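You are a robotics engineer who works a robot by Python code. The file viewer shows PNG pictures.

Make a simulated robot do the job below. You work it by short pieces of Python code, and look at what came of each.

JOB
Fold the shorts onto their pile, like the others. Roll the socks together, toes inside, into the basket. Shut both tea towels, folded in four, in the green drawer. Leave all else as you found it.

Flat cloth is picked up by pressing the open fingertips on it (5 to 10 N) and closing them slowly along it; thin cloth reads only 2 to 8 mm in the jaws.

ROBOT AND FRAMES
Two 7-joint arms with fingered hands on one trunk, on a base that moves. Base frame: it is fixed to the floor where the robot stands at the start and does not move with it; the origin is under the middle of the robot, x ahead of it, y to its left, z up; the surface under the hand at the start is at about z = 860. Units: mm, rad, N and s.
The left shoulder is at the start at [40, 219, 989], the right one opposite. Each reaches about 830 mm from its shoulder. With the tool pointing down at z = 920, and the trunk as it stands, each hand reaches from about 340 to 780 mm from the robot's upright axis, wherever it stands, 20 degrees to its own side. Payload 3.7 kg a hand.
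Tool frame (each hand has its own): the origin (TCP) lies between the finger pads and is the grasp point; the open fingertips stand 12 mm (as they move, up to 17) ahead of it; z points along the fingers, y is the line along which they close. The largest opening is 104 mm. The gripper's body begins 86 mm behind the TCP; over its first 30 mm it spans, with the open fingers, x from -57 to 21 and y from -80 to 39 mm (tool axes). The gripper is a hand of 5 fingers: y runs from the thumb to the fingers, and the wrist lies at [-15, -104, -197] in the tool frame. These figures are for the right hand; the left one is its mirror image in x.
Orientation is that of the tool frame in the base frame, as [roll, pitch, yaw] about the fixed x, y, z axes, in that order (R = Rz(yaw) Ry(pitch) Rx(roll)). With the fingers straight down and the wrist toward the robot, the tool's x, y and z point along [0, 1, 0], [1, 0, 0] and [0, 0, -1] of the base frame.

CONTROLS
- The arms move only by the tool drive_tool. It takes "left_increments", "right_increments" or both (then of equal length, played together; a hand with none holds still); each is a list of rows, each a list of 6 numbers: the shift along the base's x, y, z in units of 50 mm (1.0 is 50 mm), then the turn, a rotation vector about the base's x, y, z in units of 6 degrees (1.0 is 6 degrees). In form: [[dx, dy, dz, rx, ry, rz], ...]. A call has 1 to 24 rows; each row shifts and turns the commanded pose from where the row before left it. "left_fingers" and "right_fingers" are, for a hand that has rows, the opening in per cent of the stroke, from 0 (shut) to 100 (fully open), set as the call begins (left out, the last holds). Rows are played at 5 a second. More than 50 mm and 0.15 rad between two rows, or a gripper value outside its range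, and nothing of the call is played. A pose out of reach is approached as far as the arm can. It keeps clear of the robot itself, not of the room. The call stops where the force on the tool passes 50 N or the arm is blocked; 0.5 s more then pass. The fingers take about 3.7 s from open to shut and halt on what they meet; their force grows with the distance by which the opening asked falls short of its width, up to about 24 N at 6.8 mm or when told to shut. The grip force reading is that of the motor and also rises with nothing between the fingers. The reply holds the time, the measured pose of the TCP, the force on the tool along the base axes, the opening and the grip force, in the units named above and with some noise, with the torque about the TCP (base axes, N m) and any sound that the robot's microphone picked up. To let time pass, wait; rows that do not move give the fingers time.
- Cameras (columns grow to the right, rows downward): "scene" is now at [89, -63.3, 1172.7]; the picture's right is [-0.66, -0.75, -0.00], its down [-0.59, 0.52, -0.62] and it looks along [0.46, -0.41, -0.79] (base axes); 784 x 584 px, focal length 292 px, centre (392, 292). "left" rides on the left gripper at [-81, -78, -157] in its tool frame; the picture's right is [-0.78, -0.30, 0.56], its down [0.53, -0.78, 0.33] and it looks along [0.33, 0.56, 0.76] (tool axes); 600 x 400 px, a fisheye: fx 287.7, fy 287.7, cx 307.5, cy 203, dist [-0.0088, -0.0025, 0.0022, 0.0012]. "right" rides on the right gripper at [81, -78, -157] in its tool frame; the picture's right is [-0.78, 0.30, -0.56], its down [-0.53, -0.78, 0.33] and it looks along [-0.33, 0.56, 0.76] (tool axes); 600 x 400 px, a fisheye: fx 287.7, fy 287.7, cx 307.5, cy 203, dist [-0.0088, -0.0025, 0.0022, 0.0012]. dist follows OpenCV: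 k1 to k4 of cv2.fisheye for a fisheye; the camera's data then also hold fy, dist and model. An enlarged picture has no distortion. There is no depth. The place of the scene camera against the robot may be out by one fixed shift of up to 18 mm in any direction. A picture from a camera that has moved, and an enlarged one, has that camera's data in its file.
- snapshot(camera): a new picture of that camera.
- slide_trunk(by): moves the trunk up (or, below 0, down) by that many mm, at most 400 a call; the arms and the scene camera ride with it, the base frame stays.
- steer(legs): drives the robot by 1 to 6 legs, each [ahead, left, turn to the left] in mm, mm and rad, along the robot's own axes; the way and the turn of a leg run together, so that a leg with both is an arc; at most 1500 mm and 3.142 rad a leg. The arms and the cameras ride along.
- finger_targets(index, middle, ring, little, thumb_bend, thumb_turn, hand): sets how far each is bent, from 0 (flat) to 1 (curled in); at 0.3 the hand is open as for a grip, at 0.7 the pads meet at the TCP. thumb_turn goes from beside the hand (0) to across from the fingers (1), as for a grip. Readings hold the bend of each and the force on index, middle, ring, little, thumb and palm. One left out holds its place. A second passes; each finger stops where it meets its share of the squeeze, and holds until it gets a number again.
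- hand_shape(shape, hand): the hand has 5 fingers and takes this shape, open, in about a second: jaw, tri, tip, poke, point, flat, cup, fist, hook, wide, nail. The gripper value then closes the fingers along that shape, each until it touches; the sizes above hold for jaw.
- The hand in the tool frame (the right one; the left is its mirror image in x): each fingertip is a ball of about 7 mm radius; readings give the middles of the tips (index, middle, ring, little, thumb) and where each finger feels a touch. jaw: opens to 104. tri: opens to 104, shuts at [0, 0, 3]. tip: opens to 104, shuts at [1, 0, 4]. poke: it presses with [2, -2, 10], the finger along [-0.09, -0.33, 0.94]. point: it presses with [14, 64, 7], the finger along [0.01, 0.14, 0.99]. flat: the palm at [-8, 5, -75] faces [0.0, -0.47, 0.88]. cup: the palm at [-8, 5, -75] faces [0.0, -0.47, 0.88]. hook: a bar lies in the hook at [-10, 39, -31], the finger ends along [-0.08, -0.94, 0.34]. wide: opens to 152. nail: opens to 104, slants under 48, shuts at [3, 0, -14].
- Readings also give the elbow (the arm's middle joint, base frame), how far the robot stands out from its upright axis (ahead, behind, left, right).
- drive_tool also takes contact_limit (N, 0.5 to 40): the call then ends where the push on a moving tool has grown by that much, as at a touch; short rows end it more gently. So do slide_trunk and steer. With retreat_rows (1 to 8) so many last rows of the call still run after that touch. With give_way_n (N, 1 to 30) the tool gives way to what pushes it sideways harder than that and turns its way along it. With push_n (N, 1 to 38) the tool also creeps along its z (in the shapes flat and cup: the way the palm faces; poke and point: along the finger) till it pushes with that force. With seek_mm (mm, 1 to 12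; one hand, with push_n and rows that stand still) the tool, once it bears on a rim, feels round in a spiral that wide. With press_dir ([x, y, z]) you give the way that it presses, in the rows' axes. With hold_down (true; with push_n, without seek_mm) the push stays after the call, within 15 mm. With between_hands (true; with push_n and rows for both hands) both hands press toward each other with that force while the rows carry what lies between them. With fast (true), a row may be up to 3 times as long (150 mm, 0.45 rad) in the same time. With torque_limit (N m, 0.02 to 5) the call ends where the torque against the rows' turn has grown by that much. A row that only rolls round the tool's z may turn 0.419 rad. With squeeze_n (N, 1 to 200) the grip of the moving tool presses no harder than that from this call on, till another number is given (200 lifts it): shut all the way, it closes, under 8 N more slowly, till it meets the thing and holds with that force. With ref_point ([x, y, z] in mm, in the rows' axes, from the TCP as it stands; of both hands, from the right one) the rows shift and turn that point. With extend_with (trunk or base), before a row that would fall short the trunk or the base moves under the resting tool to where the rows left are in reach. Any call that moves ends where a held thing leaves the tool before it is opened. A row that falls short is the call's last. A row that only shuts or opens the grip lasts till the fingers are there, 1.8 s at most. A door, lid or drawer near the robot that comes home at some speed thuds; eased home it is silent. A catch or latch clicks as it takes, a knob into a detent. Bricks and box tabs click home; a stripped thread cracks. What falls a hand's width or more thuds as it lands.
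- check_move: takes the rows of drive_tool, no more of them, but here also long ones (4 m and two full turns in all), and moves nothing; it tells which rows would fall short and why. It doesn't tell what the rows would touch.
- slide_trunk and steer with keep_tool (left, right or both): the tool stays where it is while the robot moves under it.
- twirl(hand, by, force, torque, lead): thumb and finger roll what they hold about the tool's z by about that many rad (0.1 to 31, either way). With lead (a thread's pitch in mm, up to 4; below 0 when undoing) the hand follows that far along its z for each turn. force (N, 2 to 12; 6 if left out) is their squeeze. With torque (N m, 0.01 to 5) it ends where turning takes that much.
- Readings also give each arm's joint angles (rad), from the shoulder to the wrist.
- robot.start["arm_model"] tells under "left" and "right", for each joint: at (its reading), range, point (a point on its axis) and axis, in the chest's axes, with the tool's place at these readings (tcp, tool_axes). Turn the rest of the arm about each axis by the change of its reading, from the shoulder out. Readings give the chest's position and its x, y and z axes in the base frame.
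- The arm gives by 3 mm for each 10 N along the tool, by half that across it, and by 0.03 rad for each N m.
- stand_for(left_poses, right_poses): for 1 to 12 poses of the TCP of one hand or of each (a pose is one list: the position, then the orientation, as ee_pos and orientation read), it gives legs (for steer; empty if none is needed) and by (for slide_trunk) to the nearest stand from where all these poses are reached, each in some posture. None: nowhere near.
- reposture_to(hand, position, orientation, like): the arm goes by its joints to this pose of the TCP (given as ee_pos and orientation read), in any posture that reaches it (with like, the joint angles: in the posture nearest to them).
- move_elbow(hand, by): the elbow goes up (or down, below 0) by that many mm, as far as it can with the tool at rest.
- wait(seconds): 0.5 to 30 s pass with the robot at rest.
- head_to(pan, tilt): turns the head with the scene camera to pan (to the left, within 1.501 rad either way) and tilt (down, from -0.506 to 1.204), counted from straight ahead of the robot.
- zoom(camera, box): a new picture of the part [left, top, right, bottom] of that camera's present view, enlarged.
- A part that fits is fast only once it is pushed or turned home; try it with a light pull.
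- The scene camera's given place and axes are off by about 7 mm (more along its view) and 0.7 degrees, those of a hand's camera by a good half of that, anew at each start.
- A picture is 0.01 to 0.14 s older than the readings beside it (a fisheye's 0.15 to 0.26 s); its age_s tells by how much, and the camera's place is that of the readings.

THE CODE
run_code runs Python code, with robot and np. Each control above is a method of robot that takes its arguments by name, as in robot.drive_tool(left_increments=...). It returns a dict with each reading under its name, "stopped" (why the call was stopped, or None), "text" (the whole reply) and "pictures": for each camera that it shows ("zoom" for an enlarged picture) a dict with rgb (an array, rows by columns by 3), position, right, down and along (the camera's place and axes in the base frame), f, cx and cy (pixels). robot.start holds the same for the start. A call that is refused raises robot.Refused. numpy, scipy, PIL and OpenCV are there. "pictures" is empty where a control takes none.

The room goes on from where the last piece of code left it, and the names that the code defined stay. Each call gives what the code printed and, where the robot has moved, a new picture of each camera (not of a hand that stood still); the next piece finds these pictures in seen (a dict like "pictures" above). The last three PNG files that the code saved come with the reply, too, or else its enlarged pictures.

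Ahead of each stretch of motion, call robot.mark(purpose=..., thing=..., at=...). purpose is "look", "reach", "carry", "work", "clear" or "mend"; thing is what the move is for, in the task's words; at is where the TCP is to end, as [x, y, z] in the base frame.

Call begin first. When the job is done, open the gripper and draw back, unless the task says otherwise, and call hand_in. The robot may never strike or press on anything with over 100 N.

Request:
begin()

```text
The code runs in /workdir/runs/start0.
t: 0.0
left_ee_pos: [514.4, -103.1, 978.7]
left_orientation: [-3.136, 0.004, 1.574]
left_ft_force: [0.0, 0.0, 0.0]
left_ft_torque: [0.0, 0.0, 0.0]
left_grip_width: 103.6
left_grip_force: 0.0
left_shape: jaw
left_bend: [0.3, 0.3, 0.3, 0.3, 0.3, 0.97]
left_finger forces: [0.1, 0.0, 0.1, 0.1, 0.0, 0.0]
left_fingertips: [[-6.0, 57.7, 3.1], [10.9, 59.4, 3.5], [28.3, 59.8, 0.4], [43.1, 57.3, -18.4], [1.0, -59.3, 1.4]]
left_joint angles: [1.883, -0.042, -1.347, 1.271, 1.185, -1.686, 1.258]
left_elbow: [339.0, 185.9, 1091.0]
right_ee_pos: [315.3, -451.5, 880.5]
right_orientation: [-3.136, -0.007, 1.573]
right_ft_force: [0.0, 0.0, 0.0]
right_ft_torque: [0.0, 0.0, 0.0]
right_grip_width: 103.6
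right_grip_force: 0.0
right_shape: jaw
right_bend: [0.3, 0.3, 0.3, 0.3, 0.3, 0.97]
right_finger forces: [0.1, 0.0, 0.0, 0.1, 0.0, 0.1]
right_fingertips: [[6.1, 57.5, 3.3], [-11.0, 59.6, 4.4], [-27.9, 59.0, 0.2], [-43.1, 57.0, -19.4], [-0.4, -59.0, 2.3]]
right_joint angles: [0.674, 2.29, -0.784, 2.197, 1.979, -0.648, 0.103]
right_elbow: [-73.1, -467.0, 1152.9]
trunk travel left (down, up): [-226.0, 245.0]
robot x, y, heading: [-1.1, 0.4, 0.005]
stands out: [590.0, 430.0, 270.0, 540.0]
chest position: [0.2, -2.4, 988.6]
chest axes: [[1.0, 0.0, -0.0003], [0.0, 1.0, 0.0024], [0.0003, -0.0024, 1.0]]
head pan, tilt: [-0.723, 0.902]
at 0 s; pictures: scene, right, left
```

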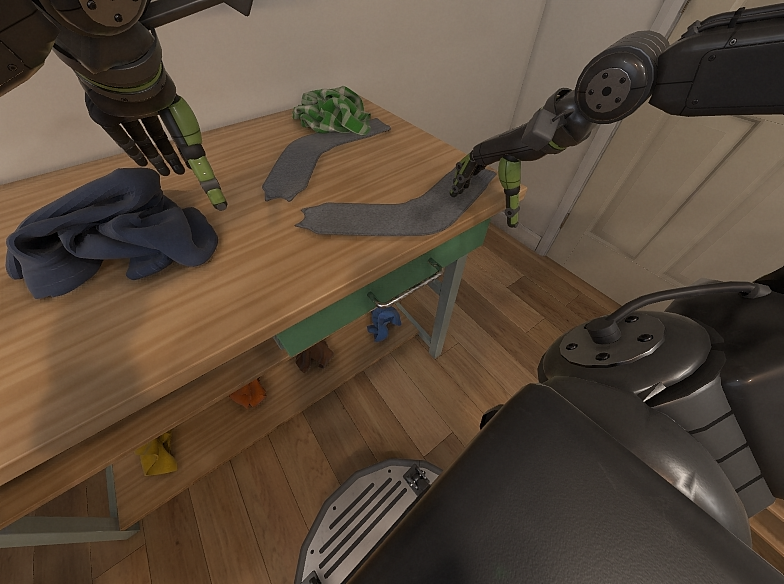

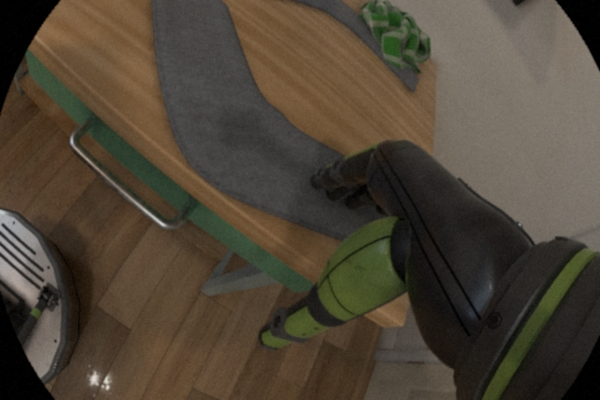

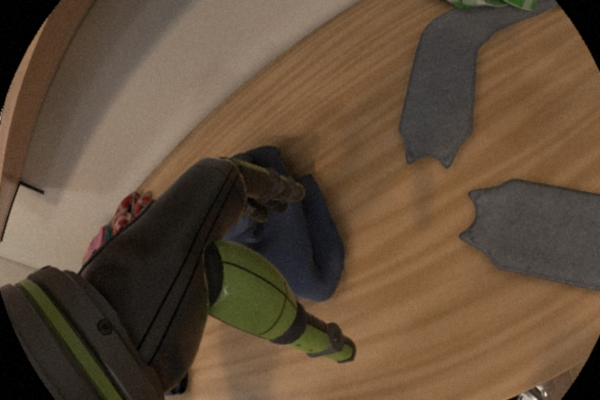

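```python
import json, cv2
from PIL import Image
print(robot.start.keys())
print({k:v for k,v in robot.start.items() if k not in ('pictures','text')})
def save(p,name,scale=1):
    im=Image.fromarray(p['rgb'])
    if scale!=1: im=im.resize((int(im.width*scale),int(im.height*scale)),Image.LANCZOS)
    im.save(name)
S0=robot.start['pictures']['scene']
print({k:v for k,v in S0.items() if k!='rgb'})
robot.mark(purpose='look',thing='the table, pile and basket',at=[514,-103,979])
r=robot.head_to(pan=0.35,tilt=0.7)
print(r['text'])
S1=r['pictures']['scene']
save(S1,'s1.png',2)
```

```text
dict_keys(['stopped', 'text', 't', 'left_ee_pos', 'left_orientation', 'left_ft_force', 'left_ft_torque', 'left_grip_width', 'left_grip_force', 'left_shape', 'left_bend', 'left_finger forces', 'left_fingertips', 'left_joint angles', 'left_elbow', 'right_ee_pos', 'right_orientation', 'right_ft_force', 'right_ft_torque', 'right_grip_width', 'right_grip_force', 'right_shape', 'right_bend', 'right_finger forces', 'right_fingertips', 'right_joint angles', 'right_elbow', 'trunk travel left (down, up)', 'robot x, y, heading', 'stands out', 'chest position', 'chest axes', 'head pan, tilt', 'pictures', 'arm_model'])
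{'stopped': None, 't': 0.0, 'left_ee_pos': [514.4, -103.1, 978.7], 'left_orientation': [-3.136, 0.004, 1.574], 'left_ft_force': [0.0, 0.0, 0.0], 'left_ft_torque': [0.0, 0.0, 0.0], 'left_grip_width': 103.6, 'left_grip_force': 0.0, 'left_shape': 'jaw', 'left_bend': [0.3, 0.3, 0.3, 0.3, 0.3, 0.97], 'left_finger forces': [0.1, 0.0, 0.1, 0.1, 0.0, 0.0], 'left_fingertips': [[-6.0, 57.7, 3.1], [10.9, 59.4, 3.5], [28.3, 59.8, 0.4], [43.1, 57.3, -18.4], [1.0, -59.3, 1.4]], 'left_joint angles': [1.883, -0.042, -1.347, 1.271, 1.185, -1.686, 1.258], 'left_elbow': [339.0, 185.9, 1091.0], 'right_ee_pos': [315.3, -451.5, 880.5], 'right_orientation': [-3.136, -0.007, 1.573], 'right_ft_force': [0.0, 0.0, 0.0], 'right_ft_torque': [0.0, 0.0, 0.0], 'right_grip_width': 103.6, 'right_grip_force': 0.0, 'right_shape': 'jaw', 'right_bend': [0.3, 0.3, 0.3, 0.3, 0.3, 0.97], 'right_finger forces': [0.1, 0.0, 0.0, 0.1, 0.0, 0.1], 'right_fingertips': [[6.1, 57.5, 3.3], [-11.0, 59.6, 4.4], [-27.9, 59.0, 0.2], [-43.1, 57.0, -19.4], [-0.4, -59.0, 2.3]], 'right_joint angles': [0.674, 2.29, -0.784, 2.197, 1.979, -0.648, 0.103], 'right_elbow': [-73.1, -467.0, 1152.9], 'trunk travel left (down, up)': [-226.0, 245.0], 'robot x, y, heading': [-1.1, 0.4, 0.005], 'stands out': [590.0, 430.0, 270.0, 540.0], 'chest position': [0.2, -2.4, 988.6], 'chest axes': [[1.0, 0.0, -0.0003], [0.0, 1.0, 0.0024], [0.0003, -0.0024, 1.0]], 'head pan, tilt': [-0.723, 0.902], 'arm_model': {'left': {'at': [1.88321, -0.04206, -1.34705, 1.2706, 1.1856, -1.68651, 1.25838], 'range': [[-1.15192, 2.96706], [-0.40143, 2.56563], [-2.56563, 2.56563], [0.03491, 2.51327], [-2.86234, 2.86234], [-2.00713, 2.00713], [-3.00197, 3.00197]], 'point': [[39.7, 153.0, 0.2], [39.7, 221.5, 0.1], [130.2, 217.6, 29.3], [339.1, 188.9, 101.6], [374.7, 105.6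, 132.8], [410.2, -82.1, 189.1], [443.1, -82.3, 145.0]], 'axis': [[0.0, -1.0, 0.0024], [-0.3077, 0.0023, 0.9515], [-0.9506, 0.0413, -0.3075], [0.2911, -0.2239, -0.9301], [-0.1787, 0.9424, -0.2828], [-0.7616, -0.3144, -0.5666], [-0.5981, 0.0046, 0.8014]], 'slides': [False, False, False, False, False, False, False], 'tcp': [513.8, -98.3, -8.5], 'tool_axes': [[-0.0033, 1.0, -0.0082], [1.0, 0.0032, -0.0047], [-0.0046, -0.0082, -1.0]]}, 'right': {'at': [0.6737, 2.29074, -0.78313, 2.19824, 1.97885, -0.64787, 0.10367], 'range': [[-1.15192, 2.96706], [-0.40143, 2.56563], [-2.56563, 2.56563], [0.03491, 2.51327], [-2.86234, 2.86234], [-2.00713, 2.00713], [-3.00197, 3.00197]], 'point': [[39.7, -148.3, 1.0], [39.7, -216.8, 1.1], [0.6, -288.2, 50.3], [-73.1, -464.2, 165.7], [20.4, -475.8, 148.1], [211.1, -463.0, 92.4], [244.0, -462.9, 48.3]], 'axis': [[0.0, -1.0, 0.0024], [-0.7814, -0.0015, -0.624], [-0.4114, -0.7506, 0.517], [0.2188, 0.4693, 0.8555], [0.9578, 0.0641, -0.2801], [0.0842, -0.9946, 0.0602], [0.598, 0.0021, -0.8015]], 'slides': [False, False, False, False, False, False, False], 'tcp': [314.6, -447.6, -105.4], 'tool_axes': [[-0.0013, 1.0, 0.0017], [1.0, 0.0013, -0.0048], [-0.0048, 0.0017, -1.0]]}}}
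{'position': array([  89. ,  -63.3, 1172.7]), 'right': array([-0.6612, -0.7502, -0.0016]), 'down': array([-0.589 ,  0.5205, -0.6181]), 'along': array([ 0.4646, -0.4078, -0.7861]), 'f': 291.9, 'cx': 392.0, 'cy': 292.0, 'age_s': 0.039}
t: 1.7
left_ee_pos: [514.6, -102.7, 978.9]
left_orientation: [-3.136, 0.002, 1.574]
left_ft_force: [-0.1, 0.1, 0.0]
left_ft_torque: [-0.01, -0.01, 0.0]
left_grip_width: 103.6
left_grip_force: 0.0
left_shape: jaw
left_bend: [0.3, 0.3, 0.3, 0.3, 0.3, 0.97]
left_finger forces: [0.0, 0.1, 0.1, 0.1, 0.1, 0.0]
left_fingertips: [[-6.0, 57.7, 3.1], [10.9, 59.4, 3.5], [28.3, 59.8, 0.4], [43.1, 57.3, -18.4], [1.0, -59.3, 1.4]]
left_joint angles: [1.883, -0.042, -1.347, 1.269, 1.187, -1.688, 1.257]
left_elbow: [339.0, 185.9, 1091.0]
right_ee_pos: [315.4, -451.1, 880.3]
right_orientation: [-3.136, -0.007, 1.573]
right_ft_force: [0.0, -0.1, 0.1]
right_ft_torque: [0.01, 0.01, 0.0]
right_grip_width: 103.6
right_grip_force: 0.1
right_shape: jaw
right_bend: [0.3, 0.3, 0.3, 0.3, 0.3, 0.97]
right_finger forces: [0.1, 0.0, 0.0, 0.1, 0.0, 0.0]
right_fingertips: [[6.1, 57.5, 3.3], [-11.0, 59.6, 4.4], [-27.9, 59.0, 0.2], [-43.1, 57.0, -19.4], [-0.4, -59.0, 2.3]]
right_joint angles: [0.674, 2.29, -0.782, 2.199, 1.979, -0.648, 0.105]
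right_elbow: [-73.1, -467.0, 1152.9]
trunk travel left (down, up): [-226.0, 245.0]
robot x, y, heading: [-1.1, 0.4, 0.005]
stands out: [590.0, 430.0, 270.0, 540.0]
chest position: [0.2, -2.4, 988.6]
chest axes: [[1.0, 0.0, -0.0003], [0.0, 1.0, 0.0023], [0.0003, -0.0023, 1.0]]
head pan, tilt: [0.351, 0.7]
Traceback (most recent call last):
  File "code1", line 15, in <module>
    S1=r['pictures']['scene']
       ~~~~~~~~~~~~~^^^^^^^^^
KeyError: 'scene'
at 2 s; pictures: scene
```

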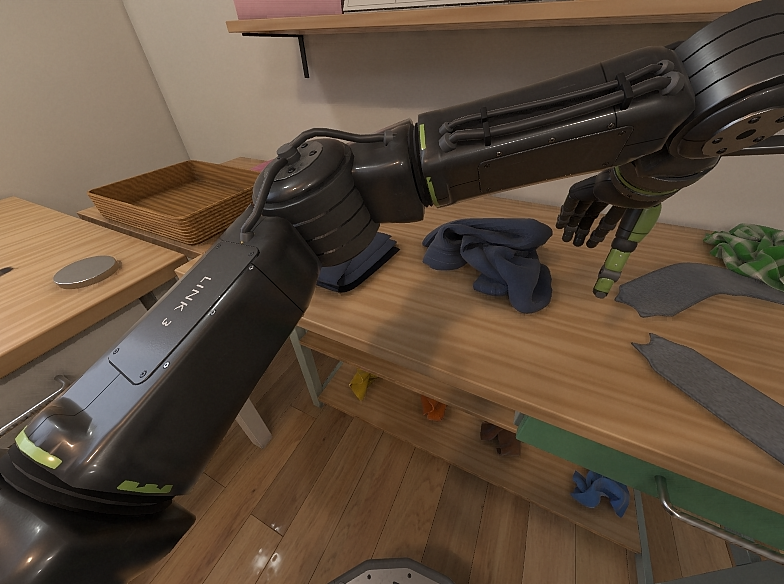

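```python
from scipy.spatial.transform import Rotation as Rot
S1=seen['scene']
print({k:v for k,v in S1.items() if k!='rgb'})
print({k:v for k,v in robot.start['pictures']['left'].items() if k!='rgb'})
def ray(p,u,v):
    x=(u-p['cx'])/p['f']; y=(v-p['cy'])/p.get('fy',p['f'])
    if 'dist' in p and p['dist'] is not None:
        k=p['dist']; td=np.hypot(x,y); t=td
        for _ in range(20):
            t=td/(1+k[0]*t**2+k[1]*t**4+k[2]*t**6+k[3]*t**8)
        s=np.sin(t)/max(td,1e-9)
        d=np.array(p['right'])*x*s+np.array(p['down'])*y*s+np.array(p['along'])*np.cos(t)
    else:
        d=np.array(p['right'])*x+np.array(p['down'])*y+np.array(p['along'])
    return d/np.linalg.norm(d)
def onz(p,u,v,z=860):
    d=ray(p,u,v); o=np.array(p['position']); return o+d*(z-o[2])/d[2]
def proj(p,P):
    P=np.atleast_2d(np.array(P,float))-np.array(p['position'])
    x=P@np.array(p['right']); y=P@np.array(p['down']); z=P@np.array(p['along'])
    if 'dist' in p and p['dist'] is not None:
        k=p['dist']; rr=np.hypot(x,y); t=np.arctan2(rr,z); td=t*(1+k[0]*t**2+k[1]*t**4+k[2]*t**6+k[3]*t**8)
        s=td/np.maximum(rr,1e-9)
        return np.stack([p['cx']+p['f']*x*s,p['cy']+p.get('fy',p['f'])*y*s],1)
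    z=np.where(z>1,z,np.nan)
    return np.stack([p['cx']+p['f']*x/z,p['cy']+p['f']*y/z],1)
def tri(obs):
    A=np.zeros((3,3));b=np.zeros(3)
    for p,u,v in obs:
        d=ray(p,u,v);M=np.eye(3)-np.outer(d,d);A+=M;b+=M@np.array(p['position'])
    X=np.linalg.solve(A,b)
    res=[np.linalg.norm(np.cross(ray(p,u,v),X-np.array(p['position']))) for p,u,v in obs]
    return X.round(1),np.round(res,1)
def ortho(p,name,xr=(250,850),yr=(-700,700),z=860,s=1.0,grid=50,pts=None,gain=1.3):
    # top view: up = +x, left = +y
    xs=np.arange(xr[1],xr[0],-1/s); ys=np.arange(yr[1],yr[0],-1/s)
    Y,X=np.meshgrid(ys,xs)
    P=np.stack([X.ravel(),Y.ravel(),np.full(X.size,z)],1)
    ps=p if isinstance(p,list) else [p]
    out=np.zeros(X.shape+(3,),np.uint8)
    for q in ps:
        uv=np.nan_to_num(proj(q,P),nan=-99).astype(np.float32)
        U=uv[:,0].reshape(X.shape);V=uv[:,1].reshape(X.shape)
        im=cv2.remap(q['rgb'],U,V,cv2.INTER_CUBIC)
        m=(U>=0)&(V>=0)&(U<q['rgb'].shape[1]-1)&(V<q['rgb'].shape[0]-1)
        out[m]=im[m]
    out=np.clip(out.astype(float)*gain,0,255).astype(np.uint8)
    if grid:
        ov=out.copy()
        for x in range(int(np.ceil(xr[0]/grid)*grid),int(xr[1])+1,grid):
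            r_=int((xr[1]-x)*s); cv2.line(ov,(0,r_),(out.shape[1],r_),(255,255,255),1)
        for y in range(int(np.ceil(yr[0]/grid)*grid),int(yr[1])+1,grid):
            c=int((yr[1]-y)*s); cv2.line(ov,(c,0),(c,out.shape[0]),(255,255,255),1)
        out=cv2.addWeighted(ov,0.25,out,0.75,0)
        for x in range(int(np.ceil(xr[0]/grid)*grid),int(xr[1])+1,grid):
            cv2.putText(out,str(x),(2,int((xr[1]-x)*s)-2),0,0.4,(255,255,0),1,cv2.LINE_AA)
        for y in range(int(np.ceil(yr[0]/grid)*grid),int(yr[1])+1,grid):
            cv2.putText(out,str(y),(int((yr[1]-y)*s)+2,11),0,0.4,(0,255,255),1,cv2.LINE_AA)
    if pts is not None:
        for q in pts:
            cv2.circle(out,(int((yr[1]-q[1])*s),int((xr[1]-q[0])*s)),4,(255,0,0),1)
    Image.fromarray(out).save(name); return out
ortho(S0,'o0.png',xr=(200,850),yr=(-750,350),s=1.2)
ortho(S1,'o1.png',xr=(200,950),yr=(-450,1050),s=1.0)
L0=robot.start['pictures']['left']; R0=robot.start['pictures']['right']
ortho(L0,'oL.png',xr=(200,950),yr=(-600,800),s=1.0,gain=1.6)
```

```text
{'position': array([ 118.9,   33.3, 1192.9]), 'right': array([ 0.3436, -0.9391, -0.0023]), 'down': array([-0.6052, -0.2196, -0.7652]), 'along': array([ 0.7181,  0.2643, -0.6438]), 'f': 291.9, 'cx': 392.0, 'cy': 292.0, 'age_s': 0.031}
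{'position': array([ 437.2, -184.3, 1136.4]), 'right': array([-0.2965, -0.7794, -0.552 ]), 'down': array([-0.7792,  0.5316, -0.332 ]), 'along': array([ 0.5521,  0.3317, -0.765 ]), 'f': 287.7, 'cx': 307.5, 'cy': 203.0, 'fy': 287.7, 'dist': array([-0.0088, -0.0025,  0.0022,  0.0012]), 'model': 'fisheye', 'age_s': 0.167}
at 2 s; pictures: o0.png, o1.png, oL.png
```

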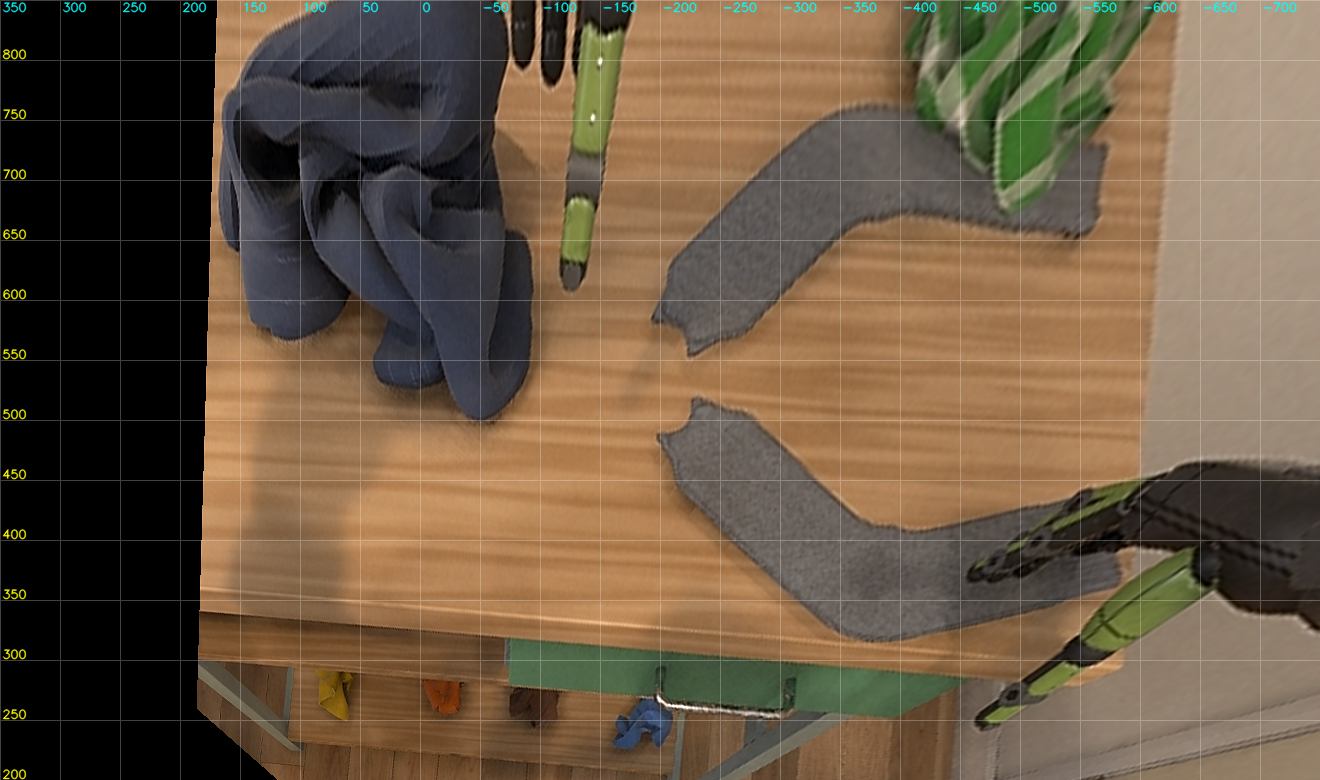

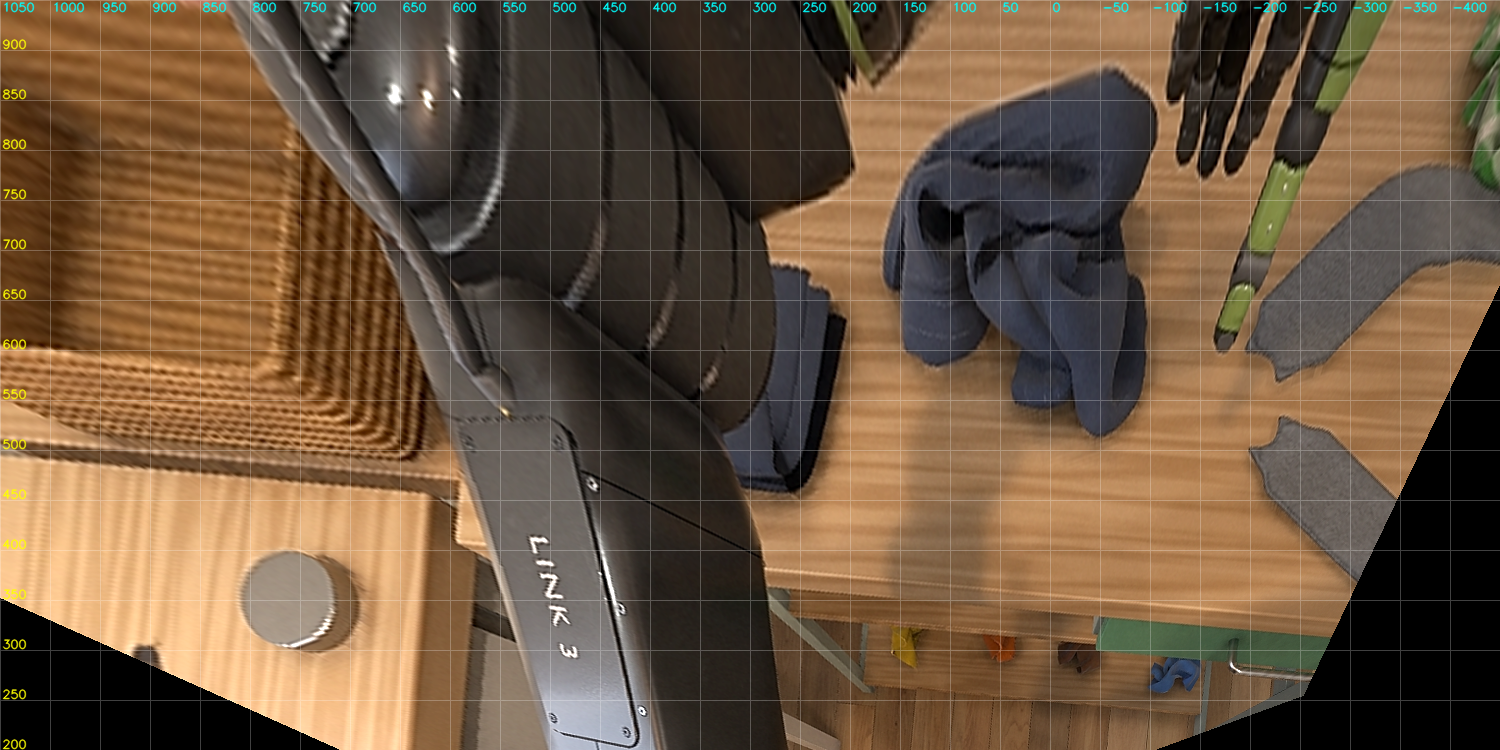

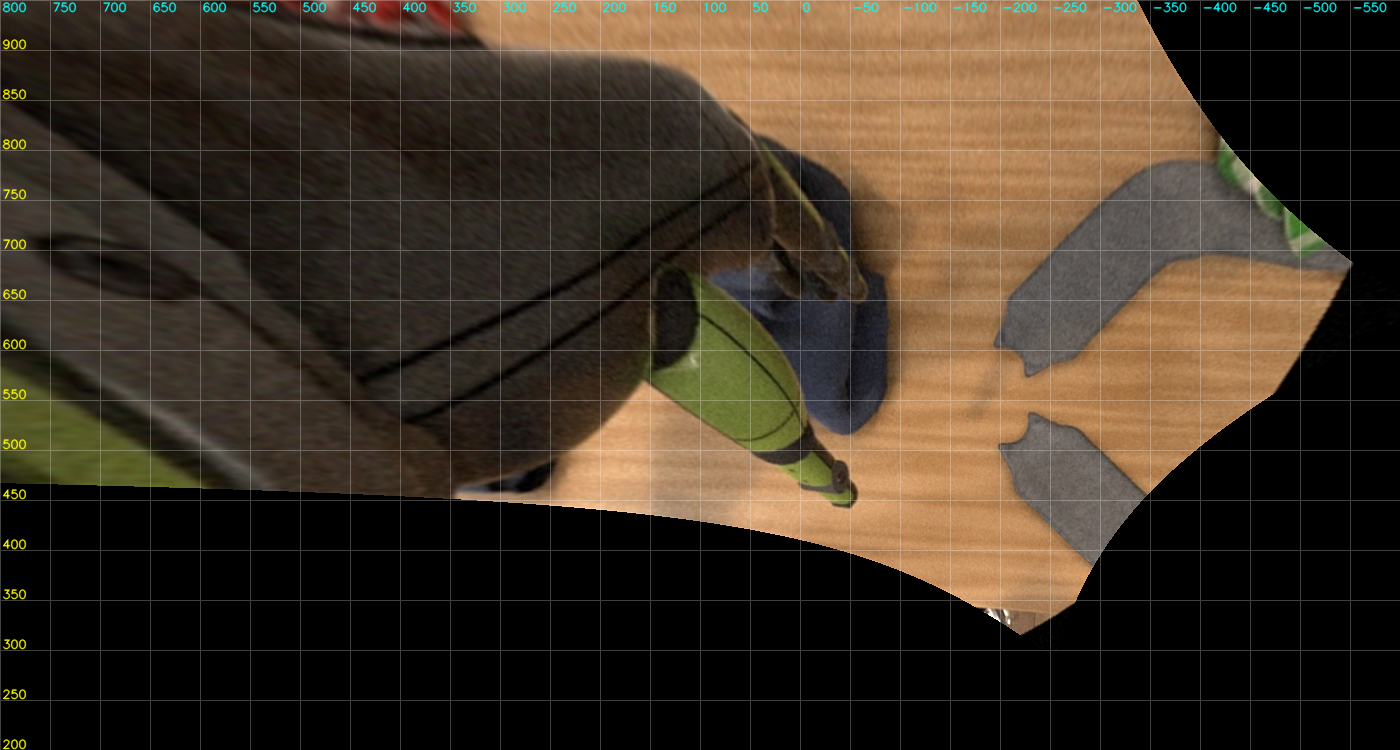

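```python
ST={}
def upd(r):
    ST.update({k:v for k,v in r.items() if k not in('pictures','text')}); return r
upd(r)
def pos(h): return np.array(ST[h+'_ee_pos'],float)
def rot(h): return Rot.from_euler('xyz',ST[h+'_orientation'])
R_DOWN=Rot.from_matrix(np.array([[0,1,0],[1,0,0],[0,0,-1]]).T)
def ori(yaw=0,pitch=0,roll=0):
    # yaw (deg, + = fingers' side turned to the left), pitch (deg, + = tool z leans toward finger side), roll about finger direction
    return Rot.from_euler('z',yaw,degrees=True)*Rot.from_euler('x',roll,degrees=True)*Rot.from_euler('y',-pitch,degrees=True)*R_DOWN
def brief(r,hs=('left','right')):
    print('t',r.get('t'),'stopped:',r.get('stopped'))
    for h in hs:
        R_=rot(h).as_matrix()
        print(' ',h,ST[h+'_ee_pos'],'y',R_[:,1].round(2),'z',R_[:,2].round(2),'F',ST[h+'_ft_force'],'w',ST[h+'_grip_width'],'gf',ST[h+'_grip_force'],'ff',ST[h+'_finger forces'],'elb',ST[h+'_elbow'])
    keys=set(k for k in r.keys())
    for line in r['text'].split('\n'):
        k=line.split(':')[0]
        if k not in keys or 'sound' in k or 'heard' in k: print('  >>',line)
def seg_n(p0,R0,p1,R1,step,rstep=0.13):
    return max(1,int(np.ceil(np.linalg.norm(p1-p0)/step-1e-6)),int(np.ceil((R1*R0.inv()).magnitude()/rstep-1e-6)))
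def plan(paths,step=40,rstep=0.13,nmin=None):
    # paths: {hand:[(pos,Rot or None),...]} same number of waypoints for both hands
    cur={h:(pos(h),rot(h)) for h in paths}; rows={h:[] for h in paths}
    K=len(next(iter(paths.values())))
    for k in range(K):
        tg={}
        for h in paths:
            w=paths[h][k]
            p1=cur[h][0] if w[0] is None else np.array(w[0],float); R1=cur[h][1] if w[1] is None else w[1]
            tg[h]=(p1,R1)
        st=step[k] if isinstance(step,(list,tuple)) else step
        n=max(seg_n(*cur[h],*tg[h],st,rstep) for h in paths)
        if nmin: n=max(n,nmin[k] if isinstance(nmin,(list,tuple)) else nmin)
        for h in paths:
            dp=(tg[h][0]-cur[h][0])/n/50; dr=np.degrees((tg[h][1]*cur[h][1].inv()).as_rotvec())/n/6
            rows[h]+= [list(map(float,np.r_[dp,dr]))]*n
        cur=tg
    return rows
def go(left=None,right=None,step=40,rstep=0.13,nmin=None,lf=None,rf=None,check=False,quiet=False,**kw):
    paths={}
    if left is not None: paths['left']=left if isinstance(left,list) else [left]
    if right is not None: paths['right']=right if isinstance(right,list) else [right]
    rows=plan(paths,step,rstep,nmin)
    n=len(next(iter(rows.values())))
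    if check:
        if n>24: rows=plan(paths,step=150,rstep=0.45)
        c=robot.check_move(**{h+'_increments':rows[h] for h in rows}); print('n',n,c['text']); return c
    for i in range(0,n,24):
        a={h+'_increments':rows[h][i:i+24] for h in rows}
        if i==0:
            if lf is not None: a['left_fingers']=lf
            if rf is not None: a['right_fingers']=rf
        r=upd(robot.drive_tool(**a,**kw))
        if r['stopped']: break
    if not quiet or r['stopped']: brief(r,tuple(paths))
    return r
def snap(c='scene'):
    return robot.snapshot(camera=c)['pictures'][c]
robot.mark(purpose='look',thing='the shorts and their pile',at=[514,-103,1179])
r=upd(robot.slide_trunk(by=200)); brief(r)
go(left=([330,430,1100],ori(20)),check=True)
```

```text
t 4.7 stopped: None
  left [514.9, -103.1, 1177.8] y [ 1.    0.   -0.01] z [-0.01 -0.   -1.  ] F [-0.1, -0.1, -0.2] w 103.6 gf 0.2 ff [0.0, 0.0, 0.0, 0.1, 0.0, 0.0] elb [339.0, 187.0, 1290.0]
  right [315.7, -451.9, 1080.0] y [ 1.    0.   -0.01] z [-0.01  0.01 -1.  ] F [-0.1, -0.2, -0.1] w 103.6 gf 0.0 ff [0.0, 0.0, 0.1, 0.0, 0.0, 0.0] elb [-73.0, -467.0, 1353.0]
n 15 every row is in reach
left fingertips at the last pose, as now bent (base frame): [[386.0, 445.0, 1099.0], [381.0, 461.0, 1098.0], [376.0, 477.0, 1102.0], [368.0, 491.0, 1121.0], [274.0, 410.0, 1100.0]]
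at 5 s; pictures: scene, right, left
```

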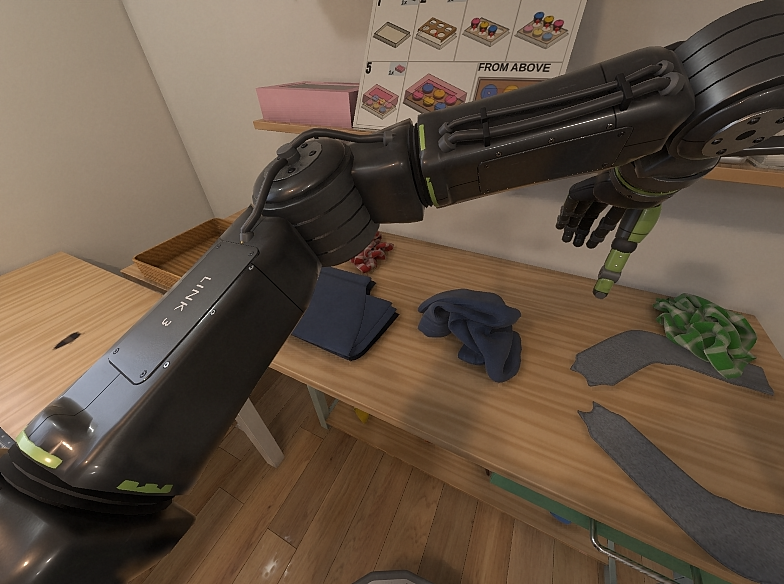

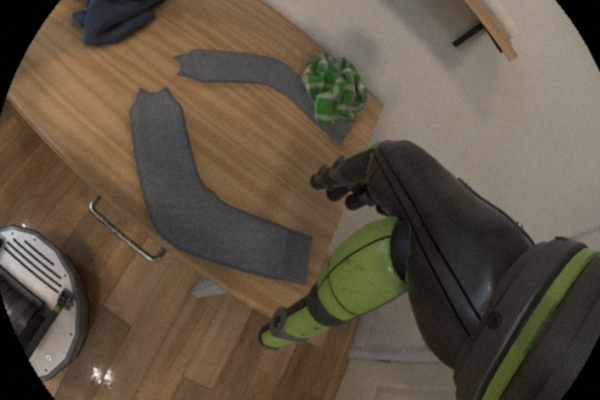

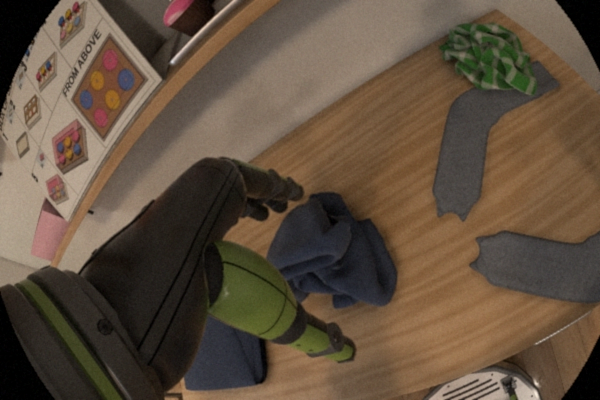

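```python
S2=seen['scene'];L2=seen['left'];R2=seen['right']
robot.mark(purpose='look',thing='the pile of shorts',at=[330,400,1030])
r=go(left=([330,400,1030],ori(10)),step=45)
print(ST['left_joint angles'])
```

```text
t 8.5 stopped: None
  left [329.2, 400.7, 1031.6] y [0.98 0.17 0.  ] z [ 0. -0. -1.] F [0.0, -0.2, -0.1] w 103.6 gf 0.1 ff [0.0, 0.0, 0.1, 0.1, 0.0, 0.0] elb [-36.0, 528.0, 1191.1]
[1.59, 1.876, -1.415, 2.402, 1.262, -1.203, 0.763]
at 9 s; pictures: scene, left
```

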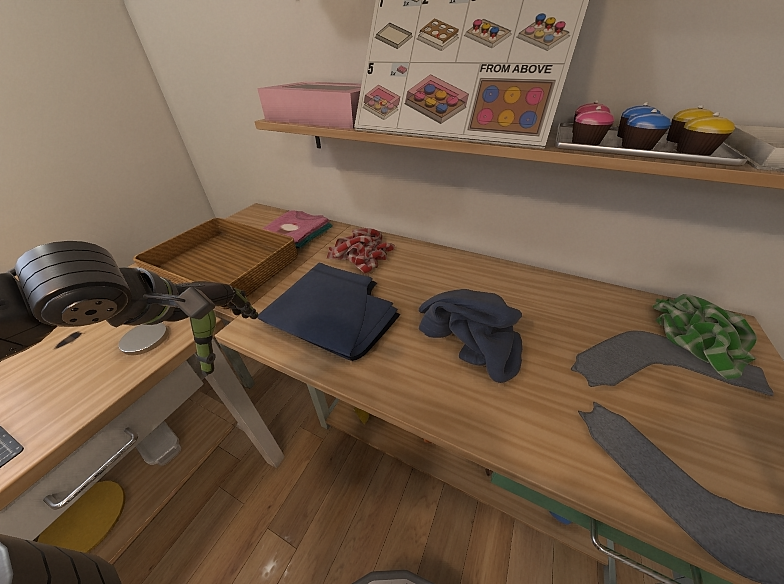

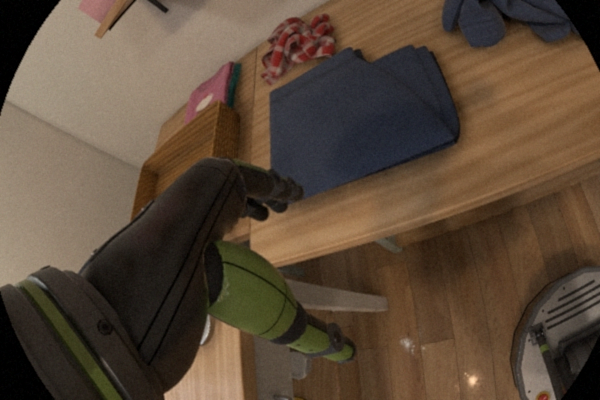

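```python
S3=seen['scene'];L3=seen['left']
def zoom(box,c='scene'):
    return robot.zoom(camera=c,box=box)['pictures']['zoom']
Zp=zoom([245,245,415,372]); Zs=zoom([400,275,545,385])
print(Zp['rgb'].shape,{k:v for k,v in Zp.items() if k!='rgb'})
def bright(p,name,g=0.6,scale=1):
    im=Image.fromarray((255*(p['rgb']/255.)**g).astype(np.uint8))
    if scale!=1: im=im.resize((int(im.width*scale),int(im.height*scale)),Image.LANCZOS)
    im.save(name)
bright(Zp,'zp.png',scale=1.5);bright(Zs,'zs.png',scale=1.5)
ortho(S3,'o3.png',xr=(200,1100),yr=(-700,1150),s=0.9)
```

```text
(584, 784, 3) {'position': array([ 117.8,   36.2, 1393.1]), 'right': array([ 3.438e-01, -9.390e-01,  2.000e-04]), 'down': array([-0.6045, -0.2215, -0.7652]), 'along': array([ 0.7186,  0.2629, -0.6438]), 'f': 1342.5, 'cx': 677.1, 'cy': 216.1, 'age_s': 0.038}
at 9 s; pictures: zp.png, zs.png, o3.png
```

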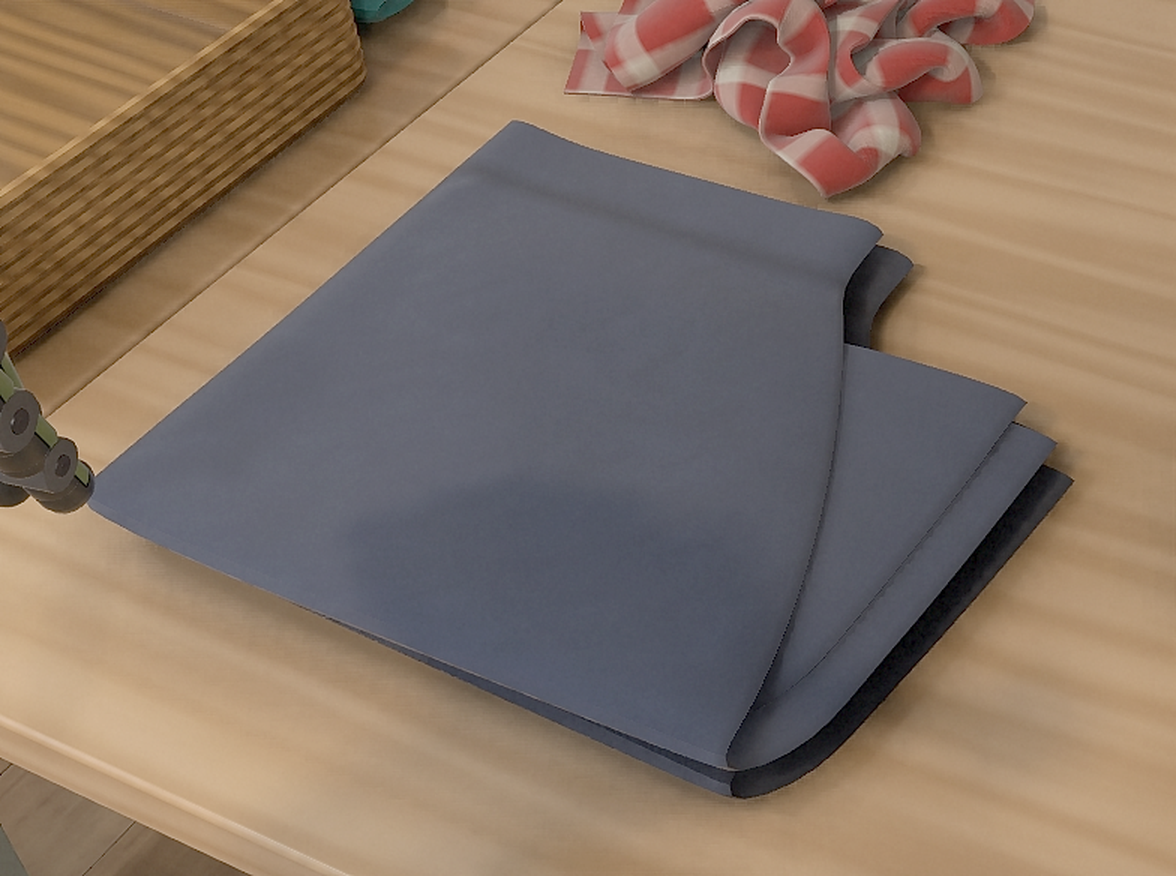

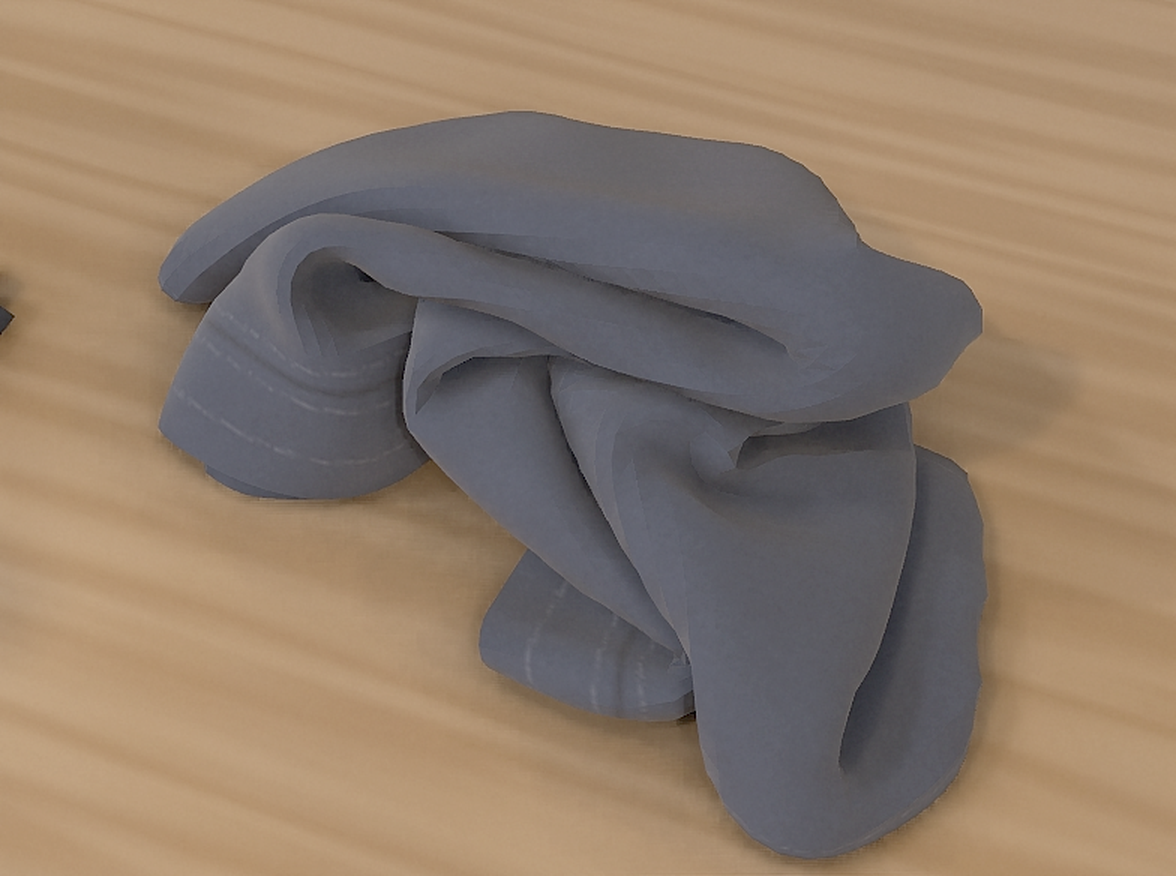

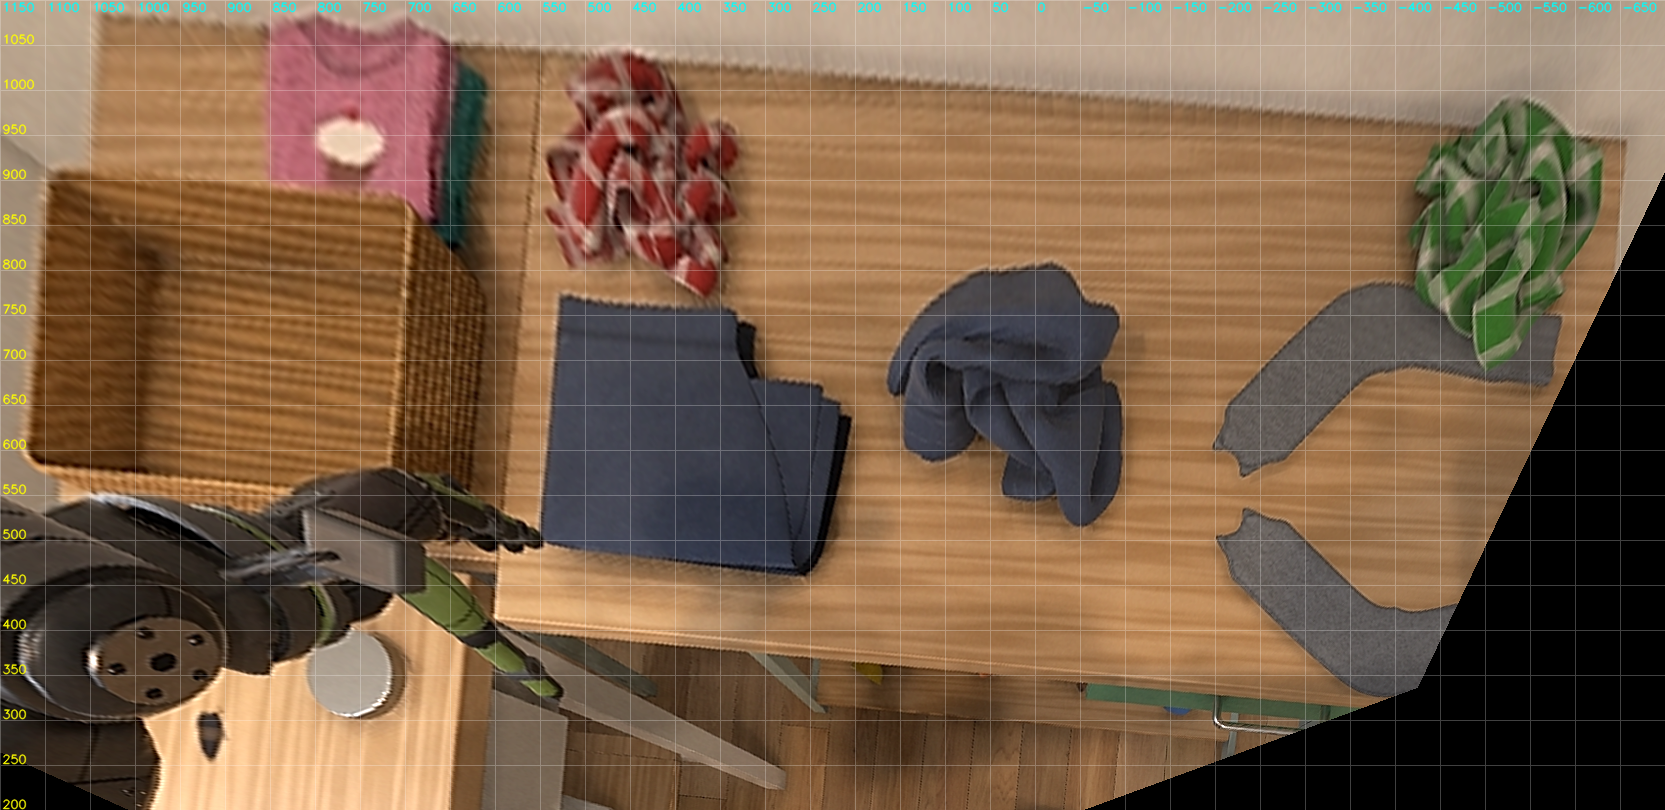

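```python
print('shelf corner',tri([(S1,227,22),(S3,255,122)]))
print('sock toe near A',tri([(S0,298,226),(S1,631,343),(S3,578,412),(L0,460,236),(L2,471,265),(R2,140,88)]))
print('sock toe far',tri([(S0,262,187),(S1,615,299),(S3,571,369),(L0,408,164),(L2,438,217),(R2,175,56)]))
print('pile near-left',tri([(Zp,88/1.5,505/1.5),(L3,300,197)]))
print('pile far-left',tri([(Zp,513/1.5,122/1.5),(L3,271,93)]))
print('pile waist right',tri([(Zp,882/1.5,235/1.5),(L3,352,48)]))
print('pile hem right',tri([(Zp,1027/1.5,403/1.5),(L3,411,45)]))
print('table FL',tri([(S3,216,337),(L3,252,262)]))
for n,(u,v) in dict(nl=(88,505),fl=(513,122),wr=(882,235),hr=(1027,403),nr=(728,765)).items(): print(n,onz(Zp,u/1.5,v/1.5,885).round())
ortho(Zs,'os.png',xr=(480,830),yr=(-130,210),s=3,z=870,gain=2)
Zs2=zoom([405,300,485,360]); bright(Zs2,'zs2.png',scale=1.3)
Zl=zoom([400,0,600,133],'left'); bright(Zl,'zl.png')
```

```text
shelf corner (array([ 837.5,  695.2, 1236.2]), array([0., 0.]))
sock toe near A (array([ 502. , -199.8,  859.1]), array([13.1,  0.4,  1.6,  3. ,  2.2, 12. ]))
sock toe far (array([ 596.4, -194. ,  873. ]), array([7.7, 7.2, 3.7, 1.2, 2.1, 4.8]))
pile near-left (array([415.8, 433.9, 973.6]), array([0.1, 0.1]))
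pile far-left (array([768.1, 524.2, 865.1]), array([3.5, 3.5]))
pile waist right (array([745.3, 327.5, 867.4]), array([3.3, 3.3]))
pile hem right (array([668.8, 233.1, 865.3]), array([3.6, 3.6]))
table FL (array([502.5, 767.1, 692.4]), array([0.2, 0.2]))
nl [479. 518. 885.]
fl [739. 502. 885.]
wr [720. 315. 885.]
hr [643. 224. 885.]
nr [454. 254. 885.]
at 9 s; pictures: os.png, zs2.png, zl.png
```

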